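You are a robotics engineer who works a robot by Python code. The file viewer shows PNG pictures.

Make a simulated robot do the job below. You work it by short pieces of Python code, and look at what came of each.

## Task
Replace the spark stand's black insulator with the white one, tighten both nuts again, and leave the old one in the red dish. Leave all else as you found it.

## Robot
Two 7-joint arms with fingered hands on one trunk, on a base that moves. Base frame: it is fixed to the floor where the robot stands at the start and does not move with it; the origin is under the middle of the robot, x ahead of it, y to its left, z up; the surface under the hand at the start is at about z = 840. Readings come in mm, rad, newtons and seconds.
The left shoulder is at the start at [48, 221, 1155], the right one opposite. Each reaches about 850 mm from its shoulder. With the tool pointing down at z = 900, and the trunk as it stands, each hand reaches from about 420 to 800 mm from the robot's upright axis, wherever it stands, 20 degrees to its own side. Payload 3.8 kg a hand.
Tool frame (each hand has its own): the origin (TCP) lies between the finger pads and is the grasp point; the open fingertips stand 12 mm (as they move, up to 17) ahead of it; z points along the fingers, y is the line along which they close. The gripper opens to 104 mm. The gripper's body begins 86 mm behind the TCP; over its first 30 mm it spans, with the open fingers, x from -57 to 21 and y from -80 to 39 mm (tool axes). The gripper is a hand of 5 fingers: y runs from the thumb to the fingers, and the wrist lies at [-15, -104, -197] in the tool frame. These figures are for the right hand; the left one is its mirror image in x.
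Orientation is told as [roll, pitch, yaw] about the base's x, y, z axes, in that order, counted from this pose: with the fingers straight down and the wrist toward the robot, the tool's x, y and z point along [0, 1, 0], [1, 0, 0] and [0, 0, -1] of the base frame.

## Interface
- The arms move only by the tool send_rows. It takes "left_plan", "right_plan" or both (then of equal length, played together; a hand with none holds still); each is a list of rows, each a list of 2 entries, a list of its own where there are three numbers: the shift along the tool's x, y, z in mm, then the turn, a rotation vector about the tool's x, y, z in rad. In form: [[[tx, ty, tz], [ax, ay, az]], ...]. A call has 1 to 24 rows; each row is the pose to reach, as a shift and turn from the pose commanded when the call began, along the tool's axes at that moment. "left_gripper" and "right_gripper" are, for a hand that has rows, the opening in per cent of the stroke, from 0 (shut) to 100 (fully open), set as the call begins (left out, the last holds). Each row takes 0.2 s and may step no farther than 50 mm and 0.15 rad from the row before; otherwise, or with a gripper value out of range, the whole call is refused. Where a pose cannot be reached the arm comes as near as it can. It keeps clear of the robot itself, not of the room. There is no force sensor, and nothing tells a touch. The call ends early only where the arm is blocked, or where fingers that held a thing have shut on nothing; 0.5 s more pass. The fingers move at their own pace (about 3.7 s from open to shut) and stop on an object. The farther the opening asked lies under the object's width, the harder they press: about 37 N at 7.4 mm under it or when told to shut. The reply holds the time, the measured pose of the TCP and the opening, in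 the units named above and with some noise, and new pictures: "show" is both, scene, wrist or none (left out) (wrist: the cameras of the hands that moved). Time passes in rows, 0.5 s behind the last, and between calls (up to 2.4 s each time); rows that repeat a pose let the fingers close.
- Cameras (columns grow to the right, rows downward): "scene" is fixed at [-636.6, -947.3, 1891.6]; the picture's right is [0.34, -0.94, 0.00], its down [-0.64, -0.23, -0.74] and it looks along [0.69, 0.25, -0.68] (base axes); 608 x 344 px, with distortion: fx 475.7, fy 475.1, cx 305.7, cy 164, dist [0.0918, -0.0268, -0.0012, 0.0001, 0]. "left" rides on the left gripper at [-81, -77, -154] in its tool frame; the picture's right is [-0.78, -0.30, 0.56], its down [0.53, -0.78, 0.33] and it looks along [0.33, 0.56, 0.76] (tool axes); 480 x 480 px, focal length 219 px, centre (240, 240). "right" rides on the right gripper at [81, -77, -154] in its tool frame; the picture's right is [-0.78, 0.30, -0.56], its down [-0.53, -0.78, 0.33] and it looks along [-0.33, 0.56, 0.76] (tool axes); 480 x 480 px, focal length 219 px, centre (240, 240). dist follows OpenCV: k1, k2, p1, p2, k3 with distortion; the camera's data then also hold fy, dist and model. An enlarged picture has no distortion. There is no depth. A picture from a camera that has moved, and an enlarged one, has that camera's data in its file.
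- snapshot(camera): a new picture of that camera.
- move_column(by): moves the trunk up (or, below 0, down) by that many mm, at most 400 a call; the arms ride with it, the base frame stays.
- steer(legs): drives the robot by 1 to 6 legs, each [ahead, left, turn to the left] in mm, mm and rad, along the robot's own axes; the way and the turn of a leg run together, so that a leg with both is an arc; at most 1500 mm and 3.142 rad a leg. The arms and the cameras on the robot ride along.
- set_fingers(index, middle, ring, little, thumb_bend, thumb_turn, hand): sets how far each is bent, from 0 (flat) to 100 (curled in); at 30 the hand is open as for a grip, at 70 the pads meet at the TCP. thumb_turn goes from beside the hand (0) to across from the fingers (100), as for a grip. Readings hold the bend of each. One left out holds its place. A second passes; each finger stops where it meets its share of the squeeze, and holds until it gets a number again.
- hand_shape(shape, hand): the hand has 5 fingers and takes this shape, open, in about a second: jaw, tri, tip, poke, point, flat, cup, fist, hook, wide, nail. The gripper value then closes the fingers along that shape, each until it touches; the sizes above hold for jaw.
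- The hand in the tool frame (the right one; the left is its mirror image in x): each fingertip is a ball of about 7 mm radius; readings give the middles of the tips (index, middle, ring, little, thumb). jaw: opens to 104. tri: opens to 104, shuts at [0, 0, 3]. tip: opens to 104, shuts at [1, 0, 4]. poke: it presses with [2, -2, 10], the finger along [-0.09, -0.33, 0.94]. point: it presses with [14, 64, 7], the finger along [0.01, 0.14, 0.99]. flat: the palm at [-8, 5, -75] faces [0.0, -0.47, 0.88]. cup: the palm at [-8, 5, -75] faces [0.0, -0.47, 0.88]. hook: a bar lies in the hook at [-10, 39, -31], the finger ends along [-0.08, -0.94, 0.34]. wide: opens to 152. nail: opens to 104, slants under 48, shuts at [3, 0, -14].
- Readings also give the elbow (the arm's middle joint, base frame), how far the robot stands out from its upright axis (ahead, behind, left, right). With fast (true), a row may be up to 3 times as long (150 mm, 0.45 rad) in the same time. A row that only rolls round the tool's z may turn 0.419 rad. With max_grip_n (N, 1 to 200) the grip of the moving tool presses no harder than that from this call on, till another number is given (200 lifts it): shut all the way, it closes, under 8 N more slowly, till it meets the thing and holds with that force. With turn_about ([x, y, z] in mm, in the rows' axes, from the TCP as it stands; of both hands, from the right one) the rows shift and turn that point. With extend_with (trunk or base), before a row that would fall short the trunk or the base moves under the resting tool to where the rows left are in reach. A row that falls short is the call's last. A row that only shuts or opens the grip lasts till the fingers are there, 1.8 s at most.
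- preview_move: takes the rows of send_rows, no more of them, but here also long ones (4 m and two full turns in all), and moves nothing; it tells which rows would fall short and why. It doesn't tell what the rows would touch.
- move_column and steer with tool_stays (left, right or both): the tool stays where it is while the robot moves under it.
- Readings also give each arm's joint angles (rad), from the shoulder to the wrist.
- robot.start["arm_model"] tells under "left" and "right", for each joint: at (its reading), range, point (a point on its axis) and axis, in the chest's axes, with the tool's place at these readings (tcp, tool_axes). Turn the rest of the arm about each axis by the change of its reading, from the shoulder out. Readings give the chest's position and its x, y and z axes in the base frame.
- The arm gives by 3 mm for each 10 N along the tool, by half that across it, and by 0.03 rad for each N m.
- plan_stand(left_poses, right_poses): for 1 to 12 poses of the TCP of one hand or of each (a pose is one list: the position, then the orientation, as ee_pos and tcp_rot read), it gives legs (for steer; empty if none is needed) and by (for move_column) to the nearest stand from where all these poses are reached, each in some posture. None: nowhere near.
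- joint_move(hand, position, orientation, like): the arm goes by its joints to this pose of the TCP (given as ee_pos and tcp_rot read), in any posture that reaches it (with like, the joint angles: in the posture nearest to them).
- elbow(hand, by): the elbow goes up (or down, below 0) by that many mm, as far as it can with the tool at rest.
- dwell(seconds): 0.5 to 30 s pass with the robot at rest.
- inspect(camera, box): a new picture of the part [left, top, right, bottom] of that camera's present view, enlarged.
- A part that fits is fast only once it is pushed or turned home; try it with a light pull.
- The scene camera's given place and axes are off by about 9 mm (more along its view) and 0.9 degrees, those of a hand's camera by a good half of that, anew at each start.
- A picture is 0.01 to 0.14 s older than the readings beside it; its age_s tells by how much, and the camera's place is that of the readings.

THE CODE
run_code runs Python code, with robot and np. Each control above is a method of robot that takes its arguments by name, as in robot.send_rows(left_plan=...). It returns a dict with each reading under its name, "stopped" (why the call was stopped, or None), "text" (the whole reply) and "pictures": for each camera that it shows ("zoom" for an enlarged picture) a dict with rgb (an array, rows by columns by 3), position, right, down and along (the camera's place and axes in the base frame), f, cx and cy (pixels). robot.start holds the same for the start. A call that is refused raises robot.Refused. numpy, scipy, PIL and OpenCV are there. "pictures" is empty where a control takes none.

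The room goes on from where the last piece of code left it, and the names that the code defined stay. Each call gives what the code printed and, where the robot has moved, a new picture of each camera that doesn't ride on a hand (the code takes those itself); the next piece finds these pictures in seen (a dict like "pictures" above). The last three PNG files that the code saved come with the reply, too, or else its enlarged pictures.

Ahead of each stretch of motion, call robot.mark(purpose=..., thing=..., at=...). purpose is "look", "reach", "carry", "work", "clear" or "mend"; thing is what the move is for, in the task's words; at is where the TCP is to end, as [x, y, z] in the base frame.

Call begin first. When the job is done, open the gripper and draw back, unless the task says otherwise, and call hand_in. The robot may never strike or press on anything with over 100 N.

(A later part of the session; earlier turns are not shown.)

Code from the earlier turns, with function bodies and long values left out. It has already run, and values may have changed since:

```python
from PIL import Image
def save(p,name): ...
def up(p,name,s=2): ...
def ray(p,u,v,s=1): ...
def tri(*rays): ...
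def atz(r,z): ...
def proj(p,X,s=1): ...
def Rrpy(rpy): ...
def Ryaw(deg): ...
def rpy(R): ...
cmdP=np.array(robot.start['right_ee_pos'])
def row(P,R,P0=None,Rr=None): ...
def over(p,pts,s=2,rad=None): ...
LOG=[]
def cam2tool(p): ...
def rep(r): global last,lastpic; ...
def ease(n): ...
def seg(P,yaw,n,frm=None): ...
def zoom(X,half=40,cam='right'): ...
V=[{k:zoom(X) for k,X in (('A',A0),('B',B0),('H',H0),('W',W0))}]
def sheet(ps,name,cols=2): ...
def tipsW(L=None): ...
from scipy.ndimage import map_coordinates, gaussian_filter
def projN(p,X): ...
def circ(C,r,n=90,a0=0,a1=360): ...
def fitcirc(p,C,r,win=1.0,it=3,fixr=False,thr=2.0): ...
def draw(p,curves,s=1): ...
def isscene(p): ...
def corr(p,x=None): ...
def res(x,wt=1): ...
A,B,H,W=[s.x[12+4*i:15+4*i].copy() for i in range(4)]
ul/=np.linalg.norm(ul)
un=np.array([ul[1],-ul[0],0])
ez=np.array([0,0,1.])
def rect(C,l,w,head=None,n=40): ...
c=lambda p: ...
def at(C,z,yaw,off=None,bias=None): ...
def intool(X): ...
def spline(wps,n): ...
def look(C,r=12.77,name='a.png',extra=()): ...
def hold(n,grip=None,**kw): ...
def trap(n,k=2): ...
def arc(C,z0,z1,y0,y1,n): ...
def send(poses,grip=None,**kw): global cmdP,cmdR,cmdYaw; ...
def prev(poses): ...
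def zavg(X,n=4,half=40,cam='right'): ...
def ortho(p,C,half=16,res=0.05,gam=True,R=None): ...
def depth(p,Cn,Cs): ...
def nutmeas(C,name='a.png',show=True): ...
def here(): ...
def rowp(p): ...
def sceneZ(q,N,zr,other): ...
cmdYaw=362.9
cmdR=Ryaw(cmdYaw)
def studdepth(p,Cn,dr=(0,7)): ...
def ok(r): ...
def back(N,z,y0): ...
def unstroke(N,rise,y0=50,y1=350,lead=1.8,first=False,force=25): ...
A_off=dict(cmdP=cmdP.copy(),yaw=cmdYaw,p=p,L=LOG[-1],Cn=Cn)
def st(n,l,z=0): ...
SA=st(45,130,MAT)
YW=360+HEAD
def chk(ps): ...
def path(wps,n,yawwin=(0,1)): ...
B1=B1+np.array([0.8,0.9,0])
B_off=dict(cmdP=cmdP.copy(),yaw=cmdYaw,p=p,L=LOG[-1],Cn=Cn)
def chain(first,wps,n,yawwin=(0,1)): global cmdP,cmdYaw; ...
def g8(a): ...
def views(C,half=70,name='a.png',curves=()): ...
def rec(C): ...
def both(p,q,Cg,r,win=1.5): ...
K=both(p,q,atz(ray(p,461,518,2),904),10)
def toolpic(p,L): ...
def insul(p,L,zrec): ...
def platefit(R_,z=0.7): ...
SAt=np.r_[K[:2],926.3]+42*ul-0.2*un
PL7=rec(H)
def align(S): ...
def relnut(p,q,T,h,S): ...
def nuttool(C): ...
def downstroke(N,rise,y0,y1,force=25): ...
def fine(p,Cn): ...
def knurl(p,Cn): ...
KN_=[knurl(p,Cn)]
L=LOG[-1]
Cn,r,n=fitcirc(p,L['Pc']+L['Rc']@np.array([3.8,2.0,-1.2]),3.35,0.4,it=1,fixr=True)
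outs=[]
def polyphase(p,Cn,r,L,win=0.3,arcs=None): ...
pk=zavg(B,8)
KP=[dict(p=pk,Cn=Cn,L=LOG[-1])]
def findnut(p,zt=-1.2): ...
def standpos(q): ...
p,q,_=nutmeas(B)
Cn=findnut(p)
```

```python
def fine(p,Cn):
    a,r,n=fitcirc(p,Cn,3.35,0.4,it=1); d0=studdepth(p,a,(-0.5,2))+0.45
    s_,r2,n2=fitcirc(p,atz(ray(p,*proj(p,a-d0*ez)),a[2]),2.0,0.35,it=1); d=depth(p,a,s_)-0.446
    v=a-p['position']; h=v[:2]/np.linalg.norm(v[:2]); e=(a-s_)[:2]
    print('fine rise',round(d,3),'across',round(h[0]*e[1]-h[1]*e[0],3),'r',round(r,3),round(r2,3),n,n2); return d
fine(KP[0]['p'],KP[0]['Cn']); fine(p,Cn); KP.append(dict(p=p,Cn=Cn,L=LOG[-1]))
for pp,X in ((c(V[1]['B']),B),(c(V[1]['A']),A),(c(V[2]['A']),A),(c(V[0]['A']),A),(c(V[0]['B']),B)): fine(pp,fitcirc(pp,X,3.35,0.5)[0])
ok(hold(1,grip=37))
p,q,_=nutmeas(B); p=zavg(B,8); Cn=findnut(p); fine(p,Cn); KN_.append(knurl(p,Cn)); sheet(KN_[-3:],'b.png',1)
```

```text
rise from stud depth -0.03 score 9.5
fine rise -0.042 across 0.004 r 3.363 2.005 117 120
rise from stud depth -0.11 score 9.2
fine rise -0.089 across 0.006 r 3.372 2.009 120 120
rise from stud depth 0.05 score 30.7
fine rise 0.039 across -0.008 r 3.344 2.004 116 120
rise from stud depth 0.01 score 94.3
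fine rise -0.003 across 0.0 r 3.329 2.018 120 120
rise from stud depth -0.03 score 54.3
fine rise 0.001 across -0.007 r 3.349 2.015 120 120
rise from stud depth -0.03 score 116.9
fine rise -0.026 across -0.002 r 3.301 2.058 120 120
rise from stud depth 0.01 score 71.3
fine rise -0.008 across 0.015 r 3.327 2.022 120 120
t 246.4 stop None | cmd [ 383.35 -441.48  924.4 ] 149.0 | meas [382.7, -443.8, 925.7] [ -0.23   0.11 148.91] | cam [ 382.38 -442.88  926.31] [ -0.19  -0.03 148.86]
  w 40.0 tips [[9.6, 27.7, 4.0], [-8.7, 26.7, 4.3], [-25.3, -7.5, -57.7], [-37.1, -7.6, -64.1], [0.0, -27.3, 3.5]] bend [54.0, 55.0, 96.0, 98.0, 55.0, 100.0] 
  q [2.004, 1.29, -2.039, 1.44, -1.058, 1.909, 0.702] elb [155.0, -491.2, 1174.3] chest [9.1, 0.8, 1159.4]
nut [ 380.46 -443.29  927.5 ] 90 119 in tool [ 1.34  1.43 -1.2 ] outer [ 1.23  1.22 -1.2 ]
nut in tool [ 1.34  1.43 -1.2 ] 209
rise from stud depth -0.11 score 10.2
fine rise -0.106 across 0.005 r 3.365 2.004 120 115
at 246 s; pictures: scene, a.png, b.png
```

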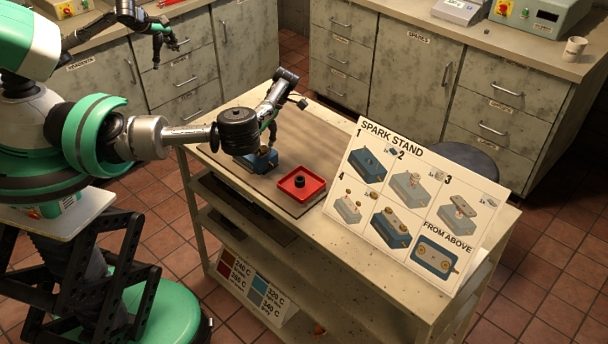

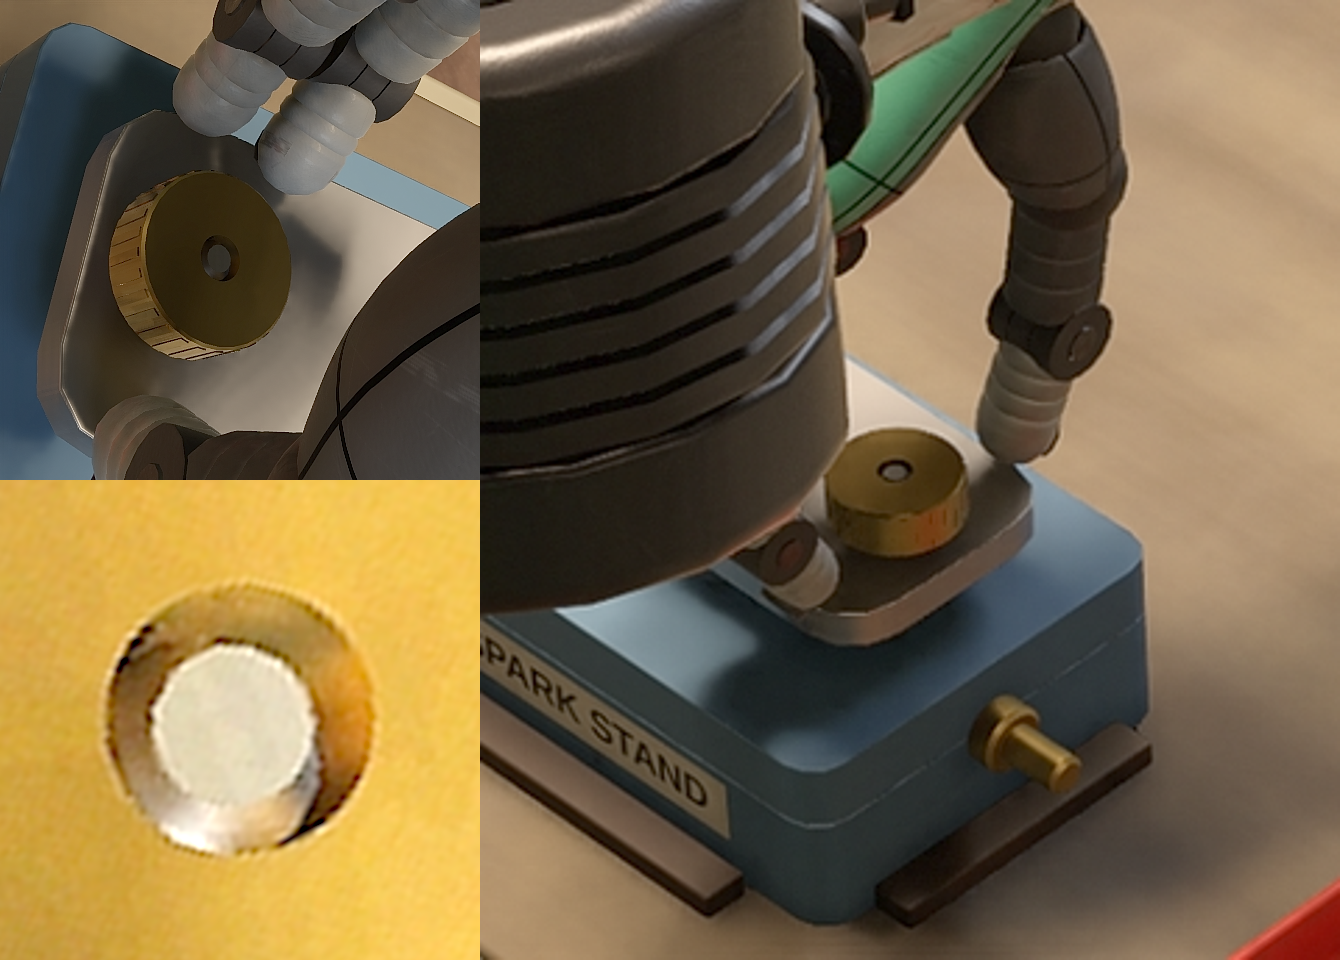

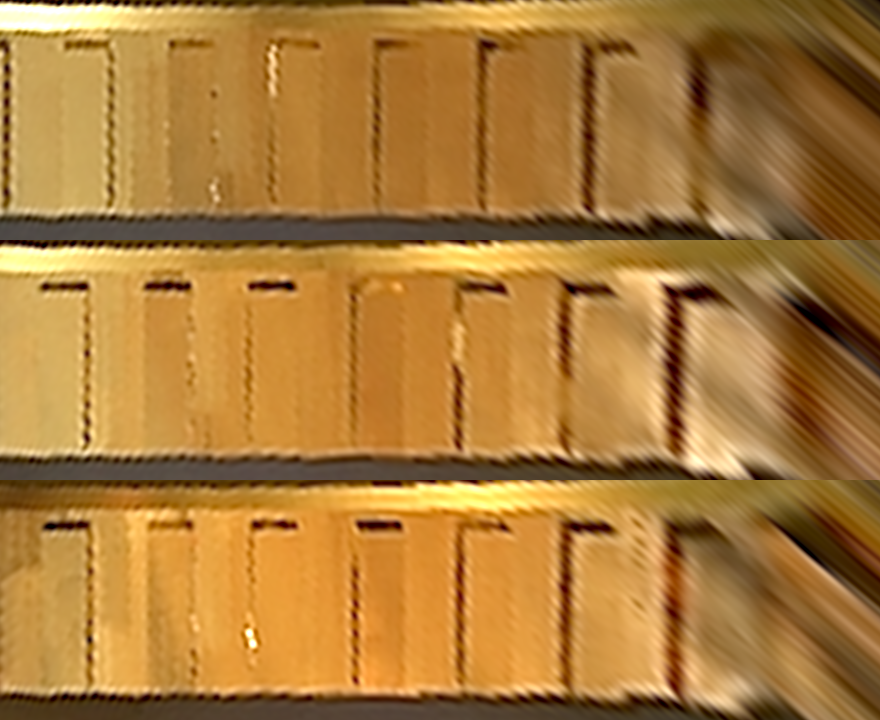

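```python
def kphase(k_):
    """phase of the knurl ribs in the tool frame, degrees modulo 12.857"""
    g=k_.astype(float).mean(2); band=abs(g[40:54].mean(0)-0.5*(g[30:37].mean(0)*0+2*g[60:75].mean(0)))
    x=np.arange(20,640); b=band[x]/ (gaussian_filter(band,50)[x]+1); ang=-70+x*0.125
    z=np.sum((b-b.mean())*np.exp(1j*np.radians(ang)*28)); return float((np.degrees(np.angle(z))/28)%12.857)
print([round(kphase(k_),1) for k_ in KN_])
def nutstate(N):
    global p,q,Cn
    p,q,_=nutmeas(N); p=zavg(N,6); Cn=findnut(p); d=fine(p,Cn); KN_.append(knurl(p,Cn)); KP.append(dict(p=p,Cn=Cn,L=LOG[-1])); ph=kphase(KN_[-1]); print('PHASE',round(ph,1),'RISE',round(d,3)); sheet(KN_[-4:],'b.png',1); return d,ph
B1=B1+cmdR@np.array([1.0,-0.3,0])
ok(send([at(B1,925.6,149)]*5,grip=15,max_grip_n=28)); nutstate(B)
ok(send(arc(B1,925.6,925.6,149,143,2))); nutstate(B)
```

```text
[5.5, 1.5, 3.3, 5.1, 2.8, 3.0]
t 248.7 stop None | cmd [ 383.1  -442.49  924.4 ] 149 | meas [381.8, -442.0, 925.0] [ -0.17   0.   148.85] | cam [ 381.01 -444.25  924.78] [ -0.    -0.06 148.83]
  w 18.4 tips [[9.2, 16.5, 3.7], [-10.0, 15.9, 3.0], [-25.6, -5.5, -64.8], [-37.2, -6.0, -70.0], [-0.6, -16.6, 2.3]] bend [63.0, 64.0, 100.0, 100.0, 62.0, 100.0] 
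  q [2.004, 1.292, -2.037, 1.44, -1.059, 1.911, 0.702] elb [154.5, -493.0, 1176.2] chest [9.3, 0.3, 1159.3]
nut [ 379.53 -443.69  925.98] 88 116 in tool [ 0.28  1.56 -1.2 ] outer [ 0.2   1.43 -1.2 ]
nut in tool [ 0.29  1.56 -1.2 ] 202
rise from stud depth -0.11 score 13.8
fine rise -0.105 across -0.007 r 3.358 2.006 118 120
PHASE 7.1 RISE -0.105
t 249.6 stop None | cmd [ 383.02 -442.68  924.4 ] 143.0 | meas [381.7, -442.3, 924.8] [ -0.11  -0.06 143.12] | cam [ 381.88 -443.96  925.65] [ -0.08  -0.11 143.14]
  w 18.5 tips [[8.4, 15.7, 4.2], [-8.9, 15.8, 2.8], [-24.7, -3.8, -66.4], [-37.1, -4.6, -71.3], [-0.2, -16.2, 1.9]] bend [63.0, 64.0, 100.0, 100.0, 62.0, 100.0] 
  q [1.997, 1.307, -2.03, 1.429, -1.028, 1.888, 0.775] elb [147.4, -497.0, 1173.5] chest [9.1, 0.6, 1159.4]
nut [ 380.56 -442.91  926.86] 86 120 in tool [-0.05  1.69 -1.2 ] outer [-0.17  1.44 -1.2 ]
nut in tool [-0.05  1.69 -1.2 ] 210
rise from stud depth -0.15 score 10.8
fine rise -0.119 across -0.007 r 3.368 2.012 120 117
PHASE 6.9 RISE -0.119
at 250 s; pictures: scene, a.png, b.png
```

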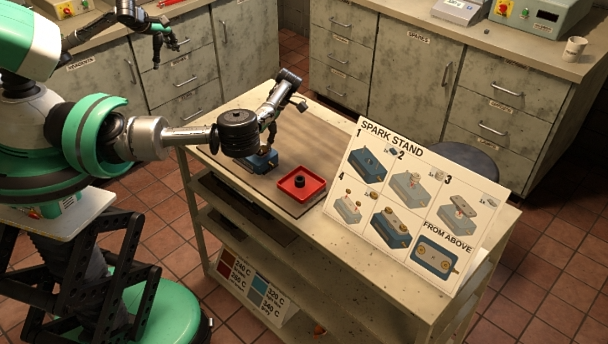

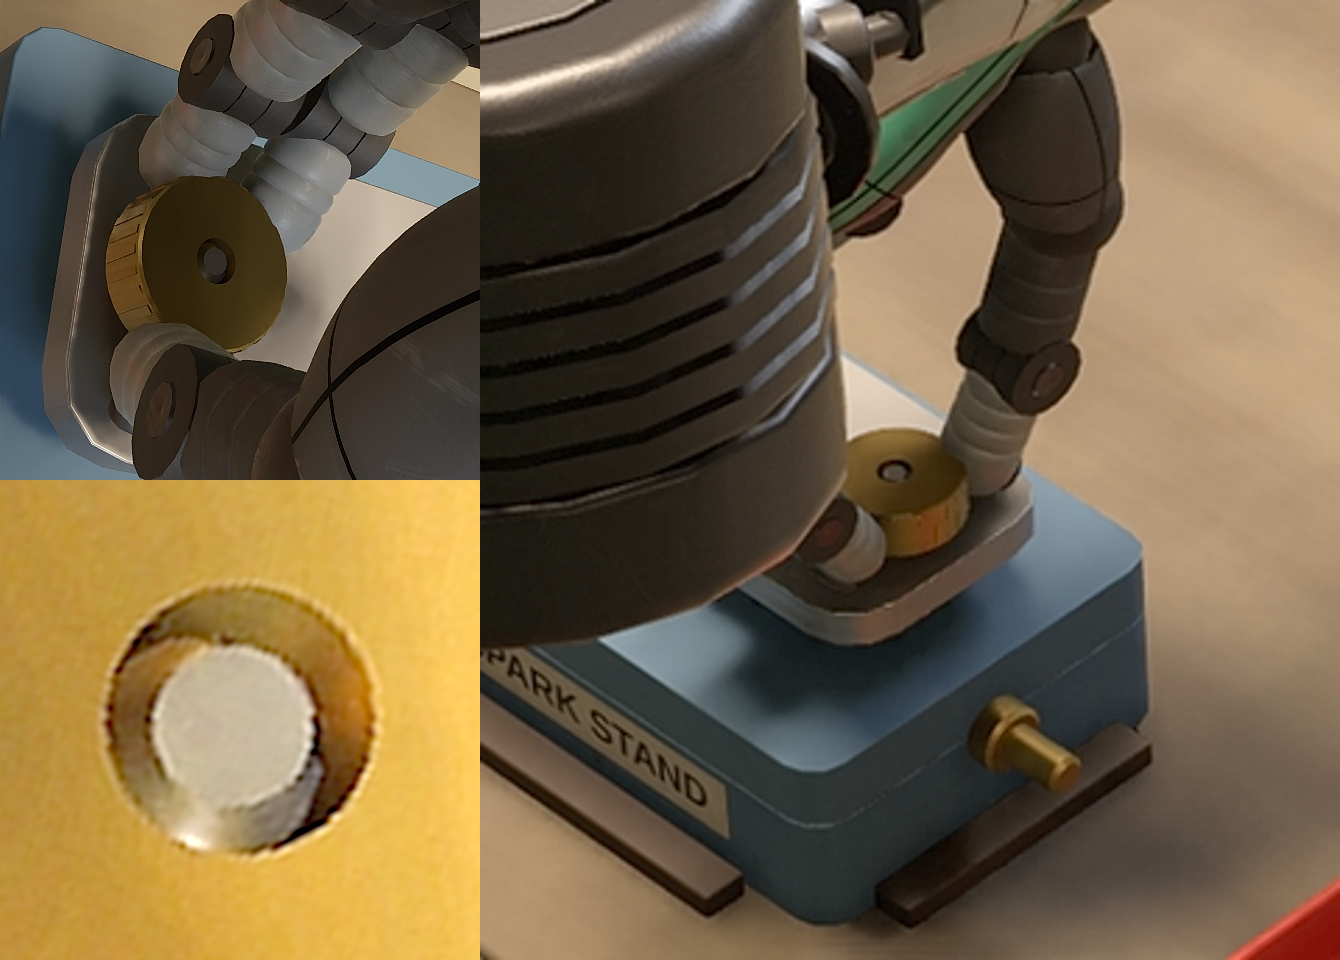

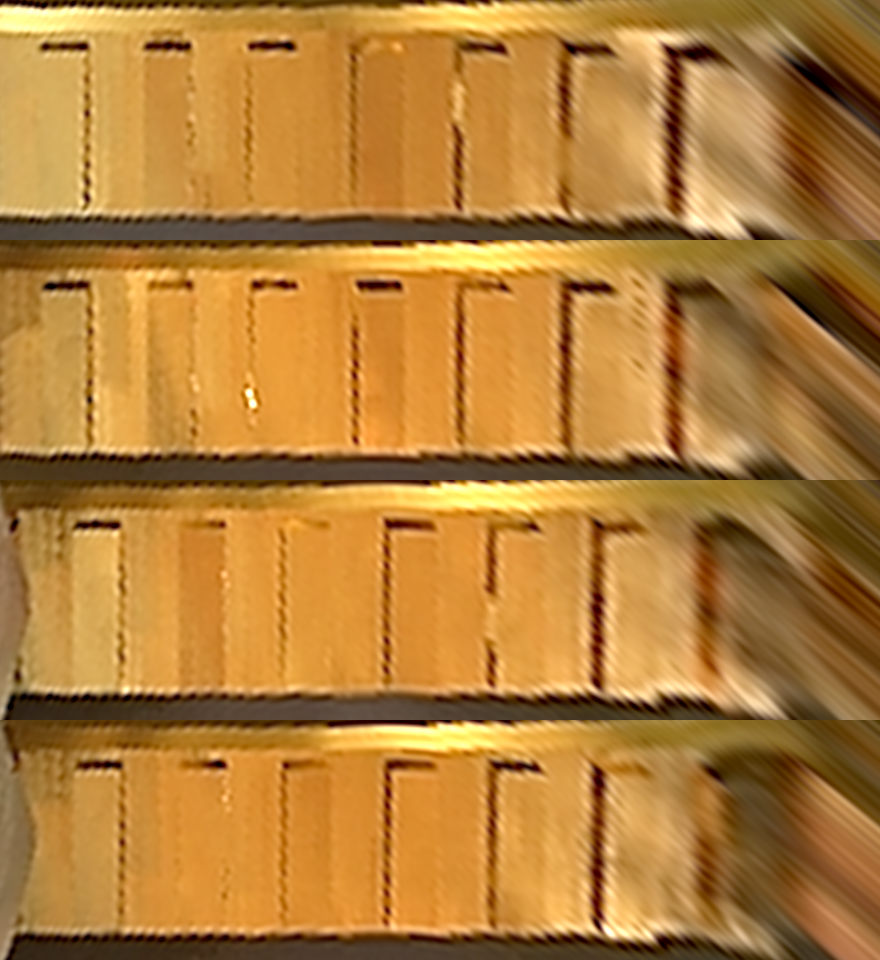

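```python
ok(send(arc(B1,925.6,925.5,143,98,6))); nutstate(B)
```

```text
t 252.0 stop None | cmd [ 381.92 -443.68  924.3 ] 98.0 | meas [381.2, -444.5, 926.0] [-0.29 -0.11 98.09] | cam [ 381.01 -445.59  925.14] [-0.23 -0.23 98.06]
  w 19.2 tips [[8.4, 15.7, 4.2], [-8.9, 15.8, 2.8], [-24.7, -3.8, -66.4], [-37.1, -4.6, -71.3], [-0.4, -16.3, 2.2]] bend [63.0, 64.0, 100.0, 100.0, 62.0, 100.0] 
  q [1.988, 1.552, -1.953, 1.539, -0.922, 1.581, 1.384] elb [85.1, -515.3, 1153.8] chest [9.4, 0.9, 1159.4]
nut [ 381.06 -443.92  926.35] 76 120 in tool [-0.29  1.65 -1.2 ] outer [-0.1   1.7  -1.21]
nut in tool [-0.29  1.66 -1.2 ] 198
rise from stud depth -0.27 score 17.6
fine rise -0.259 across -0.014 r 3.366 2.005 120 118
PHASE 6.7 RISE -0.259
at 252 s; pictures: scene, a.png, b.png
```

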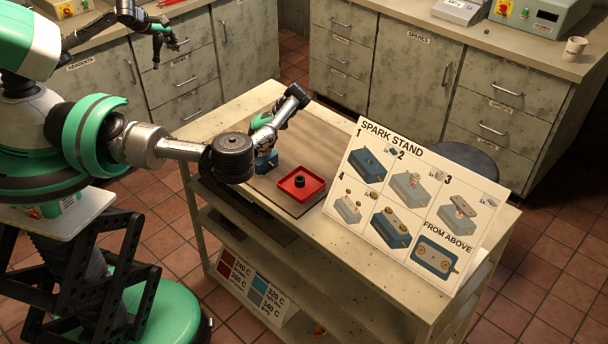

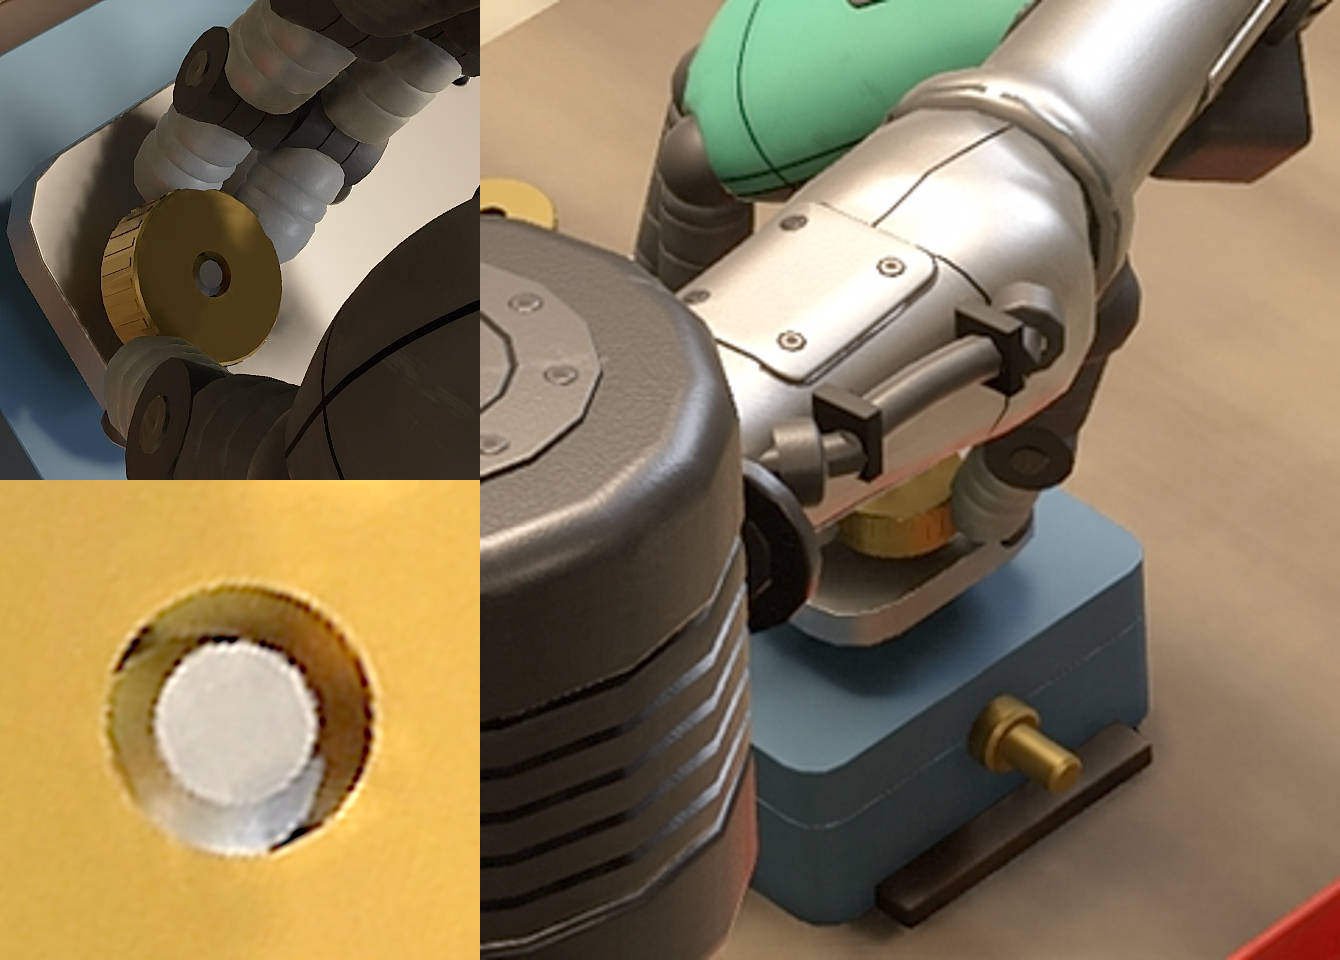

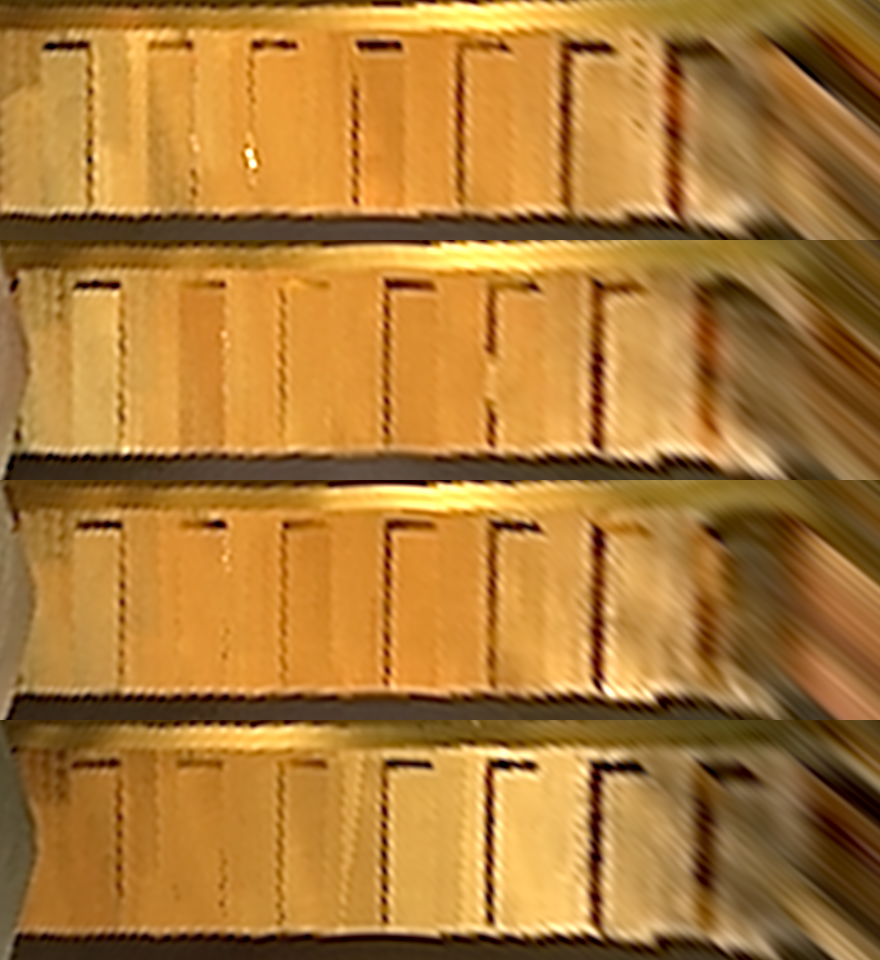

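```python
ok(send(arc(B1,925.5,925.4,98,27,8))); nutstate(B)
```

```text
t 254.0 stop None | cmd [ 379.75 -443.08  924.2 ] 27.0 | meas [379.1, -443.1, 924.6] [ 0.34 -0.17 26.87] | cam [ 378.55 -444.44  925.28] [ 0.41 -0.19 26.87]
  w 19.4 tips [[9.6, 15.3, 4.0], [-7.4, 17.4, 3.0], [-24.7, -3.8, -66.4], [-37.1, -4.6, -71.3], [0.0, -15.0, 2.9]] bend [63.0, 63.0, 100.0, 100.0, 62.0, 100.0] 
  q [1.906, 1.979, -1.808, 2.042, -1.372, 0.97, 2.655] elb [-39.2, -500.5, 1130.0] chest [8.7, 0.1, 1158.2]
nut [ 380.31 -443.03  926.48] 98 120 in tool [ 0.48  2.21 -1.19] outer [ 0.36  2.06 -1.19]
nut in tool [ 0.48  2.21 -1.18] 215
rise from stud depth -0.43 score 114.7
fine rise -0.429 across -0.006 r 3.344 2.031 120 120
PHASE 3.7 RISE -0.429
at 254 s; pictures: scene, a.png, b.png
```

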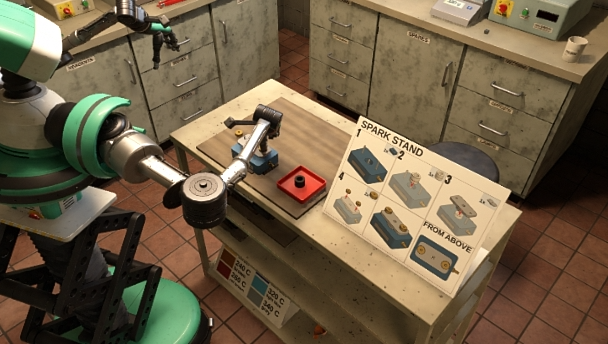

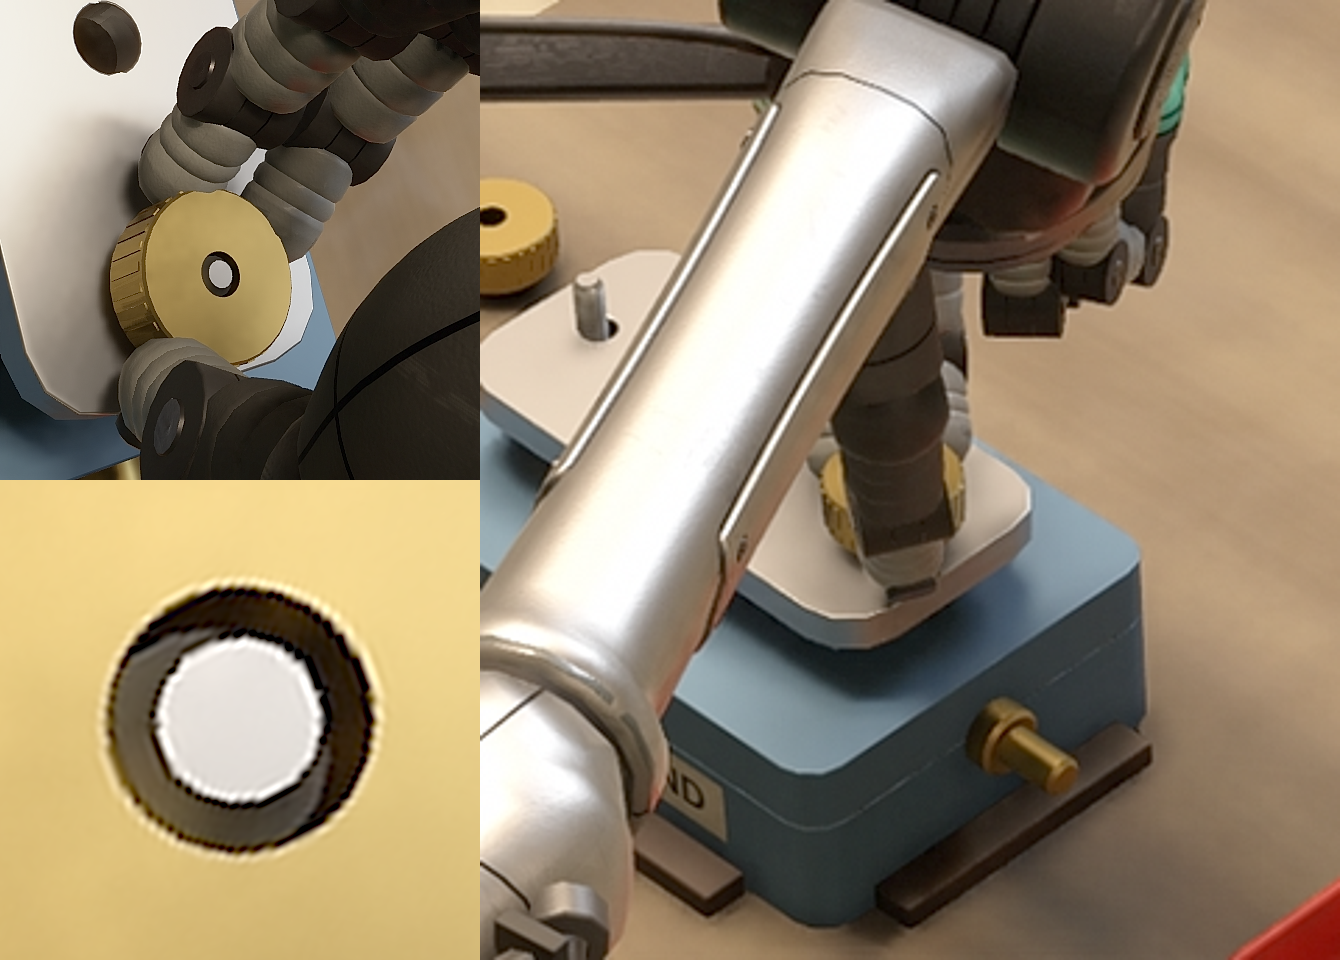

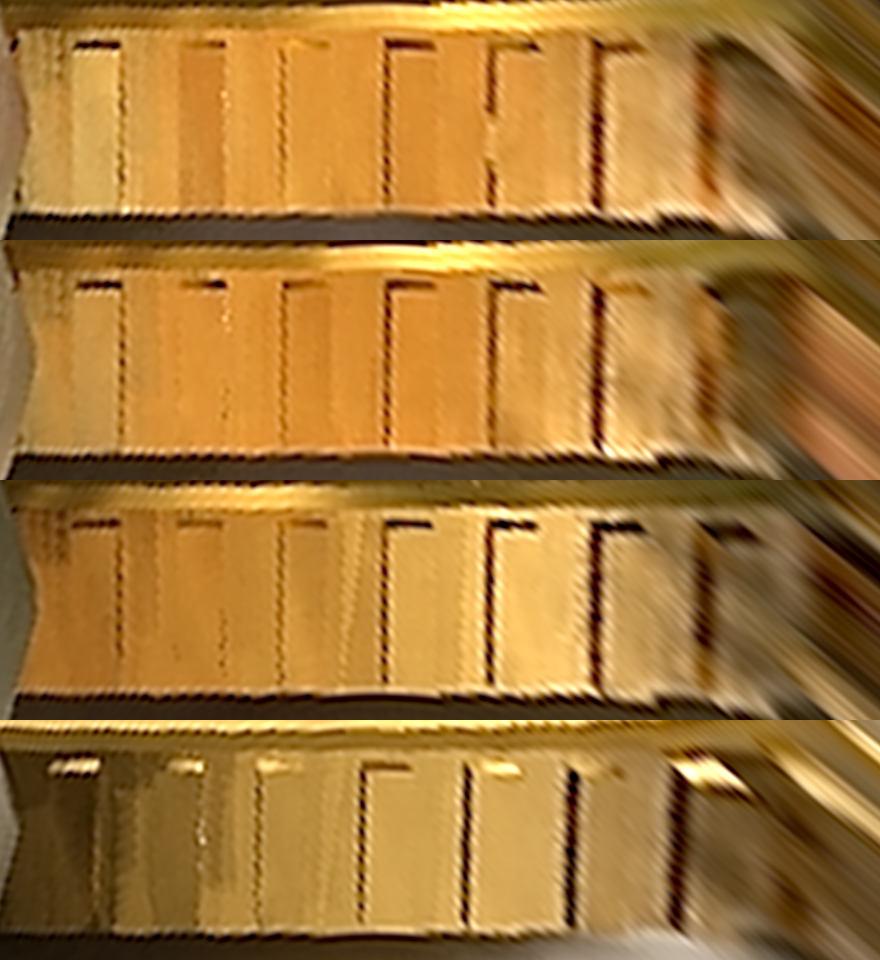

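```python
pa=zavg(SAt-7*ez,4); qa=zavg(H,4,29,'scene')
def leftend(pa,qa):
    s1,r,n1=fitcirc(pa,SAt,2,1.8,it=4,fixr=True); h1_,r,n2=fitcirc(pa,np.r_[s1[:2],912.7],3.85,1.2,it=4,fixr=True)
    print('hand: hole rel stud n,l',round((h1_-s1)@un,2),round((h1_-s1)@ul,2),n1,n2); return [circ(s1,2,12),circ(np.r_[s1[:2],912.7],3.85,30)]
cu=leftend(pa,qa); cu7=leftend(PL7['stud'],None)
a=dict(pa); a['rgb']=g8(pa['rgb']); b=dict(PL7['stud']); b['rgb']=g8(b['rgb']); sheet([draw(a,cu,2),draw(b,cu7,2)],'a.png')
a=dict(qa); a['rgb']=g8(qa['rgb']); b=dict(PL7['sc']); b['rgb']=g8(b['rgb']); sheet([draw(a,[],4)[300:1250,680:1800],draw(b,[],4)[300:1250,680:1800]],'b.png')
```

```text
hand: hole rel stud n,l 1.63 -0.29 111 96
hand: hole rel stud n,l 0.56 -0.03 110 104
at 254 s; pictures: a.png
```

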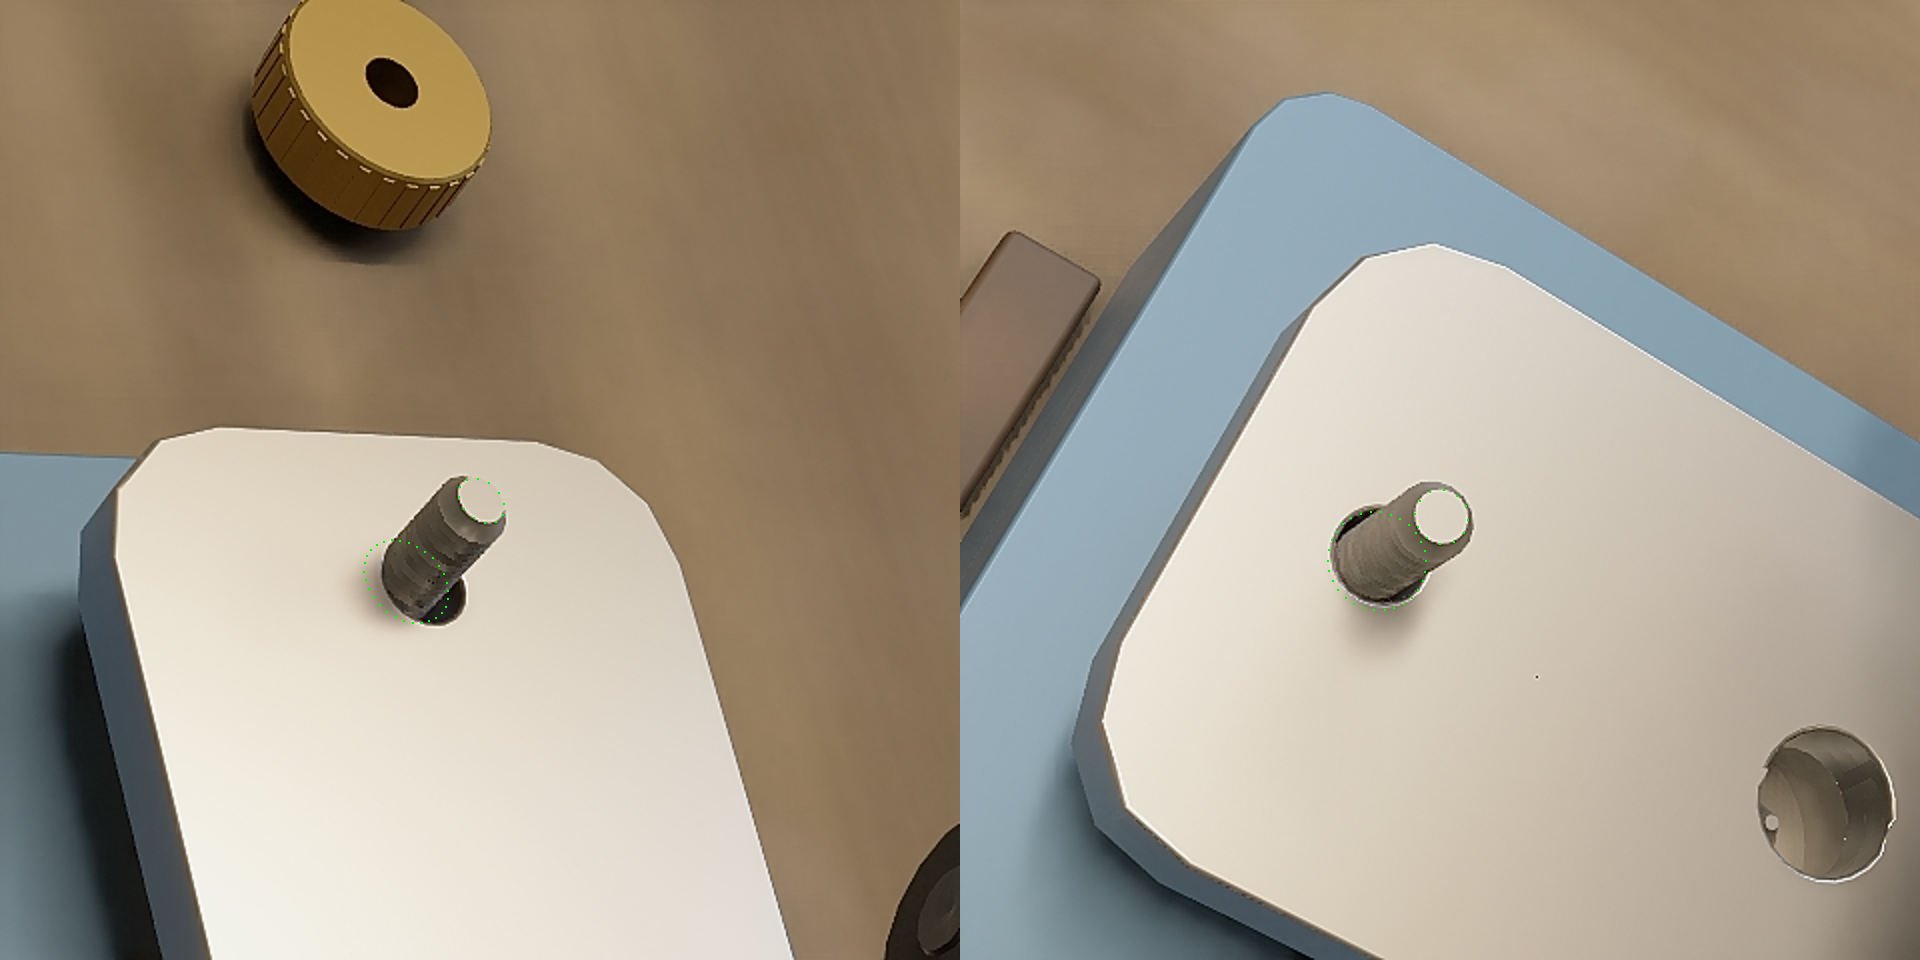

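```python
robot.mark(purpose='mend',thing='right nut (back off so the plate lies level)',at=[float(B1[0]),float(B1[1]),926.])
ps=arc(B1,925.4,925.9,27,182,14); assert prev(ps); ok(send(ps)); nutstate(B)
```

```text
every row is in reach
t 257.2 stop None | cmd [ 383.15 -441.39  924.7 ] 182.0 | meas [380.1, -441.6, 924.5] [  -0.46    0.   -177.96] | cam [ 379.95 -443.75  925.6 ] [  -0.42   -0.08 -177.98]
  w 19.4 tips [[8.7, 16.1, 4.8], [-8.1, 15.6, 2.5], [-24.7, -3.8, -66.4], [-37.1, -4.6, -71.3], [-0.5, -16.1, 2.5]] bend [64.0, 64.0, 100.0, 100.0, 62.0, 100.0] 
  q [2.028, 1.239, -2.061, 1.562, -1.292, 2.012, 0.274] elb [167.6, -487.6, 1178.8] chest [9.4, -0.7, 1159.0]
nut [ 378.36 -443.64  926.8 ] 74 117 in tool [-0.17  1.58 -1.2 ] outer [-0.04  1.68 -1.2 ]
nut in tool [-0.18  1.59 -1.19] 196
rise from stud depth -0.03 score 8.5
fine rise 0.005 across -0.003 r 3.365 2.005 117 118
PHASE 7.7 RISE 0.005
at 257 s; pictures: scene, a.png, b.png
```

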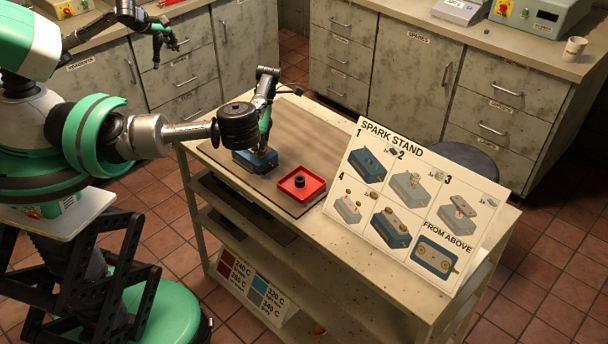

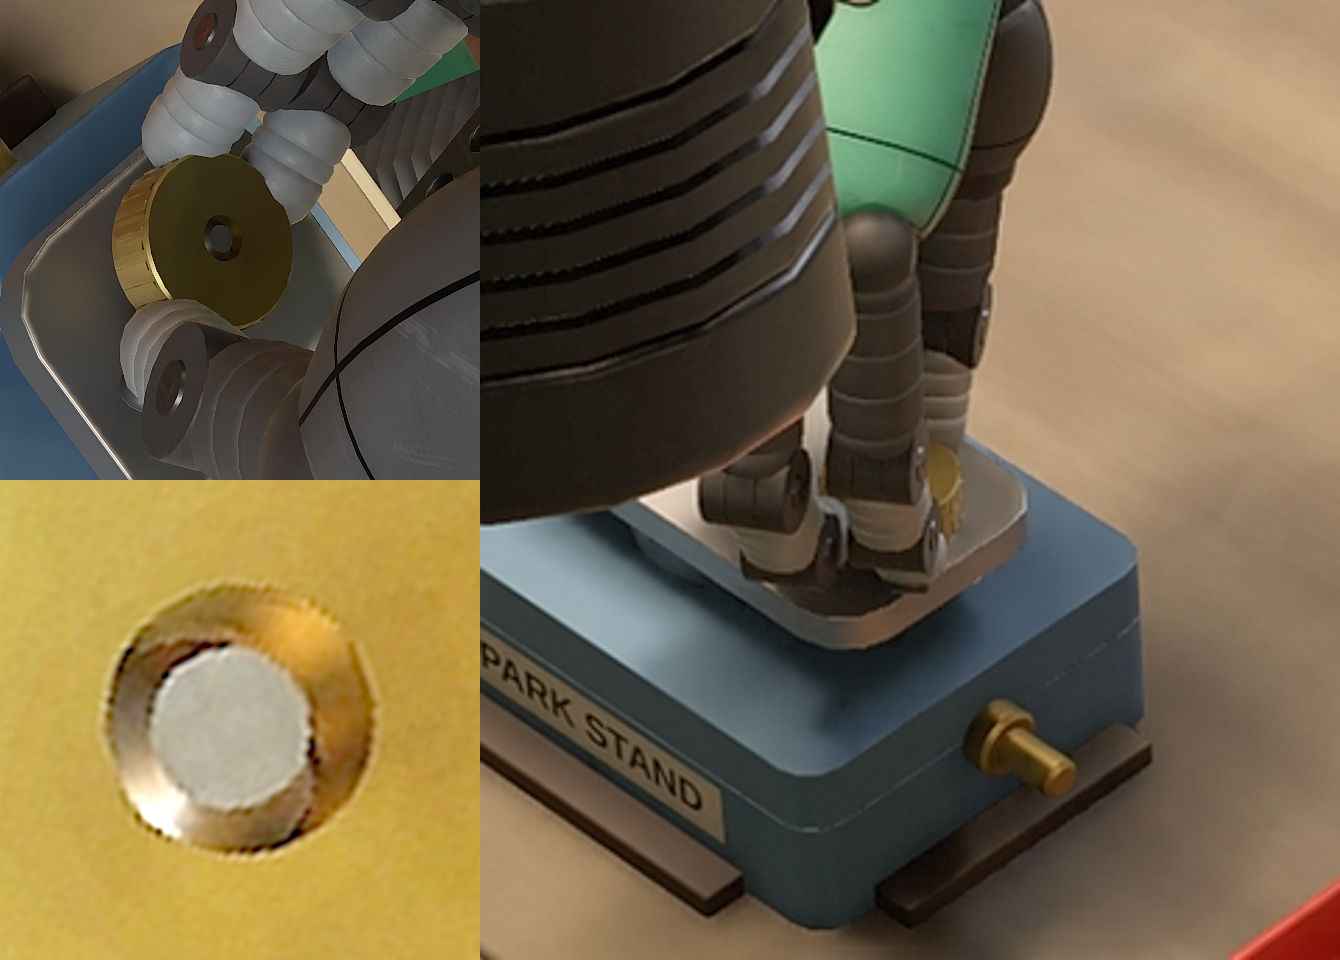

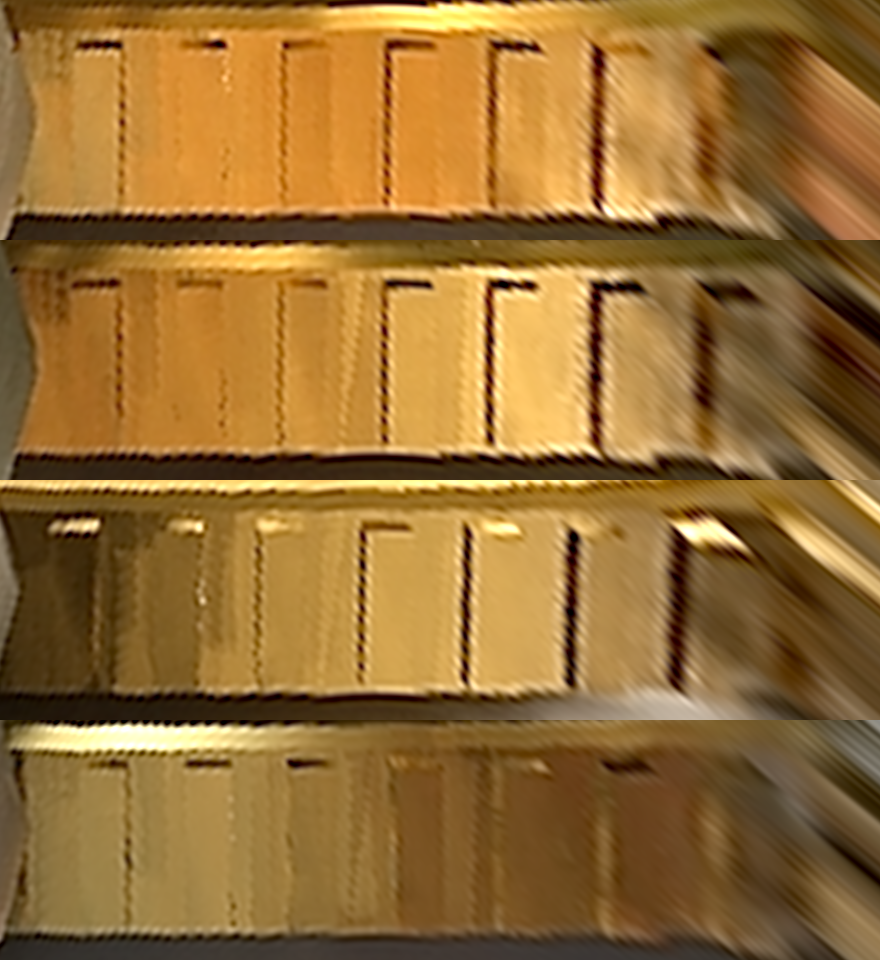

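```python
robot.mark(purpose='clear',thing='right nut',at=[float(B1[0]),float(B1[1]),950.])
ok(send([here()]+seg(cmdP+24*ez,cmdYaw+12,3),grip=37))
robot.mark(purpose='reach',thing='left nut',at=[float(SA[0]),float(SA[1]),865.])
G=np.array([488.41,-300.24,864.1])+[-0.5,-0.8,0]
ps=path([at(st(12,0),958,YW),at(st(42,112),940,YW),(G+35*ez,YW),(G,YW)],20,(0,0.92))
assert chk(ps) and prev(ps); ok(send(ps)); p,q,Cn=nutmeas(SA+14*ez); Cn=findnut(p)
```

```text
t 260.1 stop None | cmd [ 383.15 -441.39  948.7 ] 194.0 | meas [382.5, -442.8, 949.9] [  -0.34   -0.17 -166.22] | cam [ 382.67 -443.65  949.58] [  -0.2    -0.14 -166.27]
  w 39.3 tips [[8.9, 25.9, 4.4], [-9.1, 26.4, 3.8], [-25.3, -6.1, -54.4], [-37.3, -8.6, -61.5], [-0.5, -27.7, 1.9]] bend [55.0, 55.0, 95.0, 96.0, 53.0, 100.0] 
  q [2.276, 1.187, -2.314, 1.627, -1.3, 2.005, 0.108] elb [168.7, -486.3, 1209.2] chest [7.7, -0.6, 1161.2]
rows 20 max step 22.2 0.147
every row is in reach
t 264.5 stop None | cmd [ 487.91 -301.04  864.1 ] 337.0 | meas [487.1, -301.7, 865.6] [  0.4    0.   -22.92] | cam [ 487.6  -301.69  865.7 ] [  0.4   -0.05 -22.99]
  w 39.3 tips [[8.9, 25.9, 4.4], [-9.1, 26.4, 3.8], [-25.3, -6.1, -54.4], [-37.3, -8.6, -61.5], [-0.5, -27.7, 1.9]] bend [55.0, 55.0, 95.0, 96.0, 53.0, 100.0] 
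  q [1.976, 1.262, -2.162, 2.133, -2.367, 1.126, -1.609] elb [159.6, -493.5, 1166.3] chest [7.7, -0.7, 1160.9]
nut [ 490.94 -302.34  866.9 ] 88 120 in tool [ 0.72  3.32 -1.19] outer [ 0.55  3.2  -1.2 ]
nut in tool [ 0.72  3.32 -1.2 ] 206
at 265 s; pictures: scene, a.png
```

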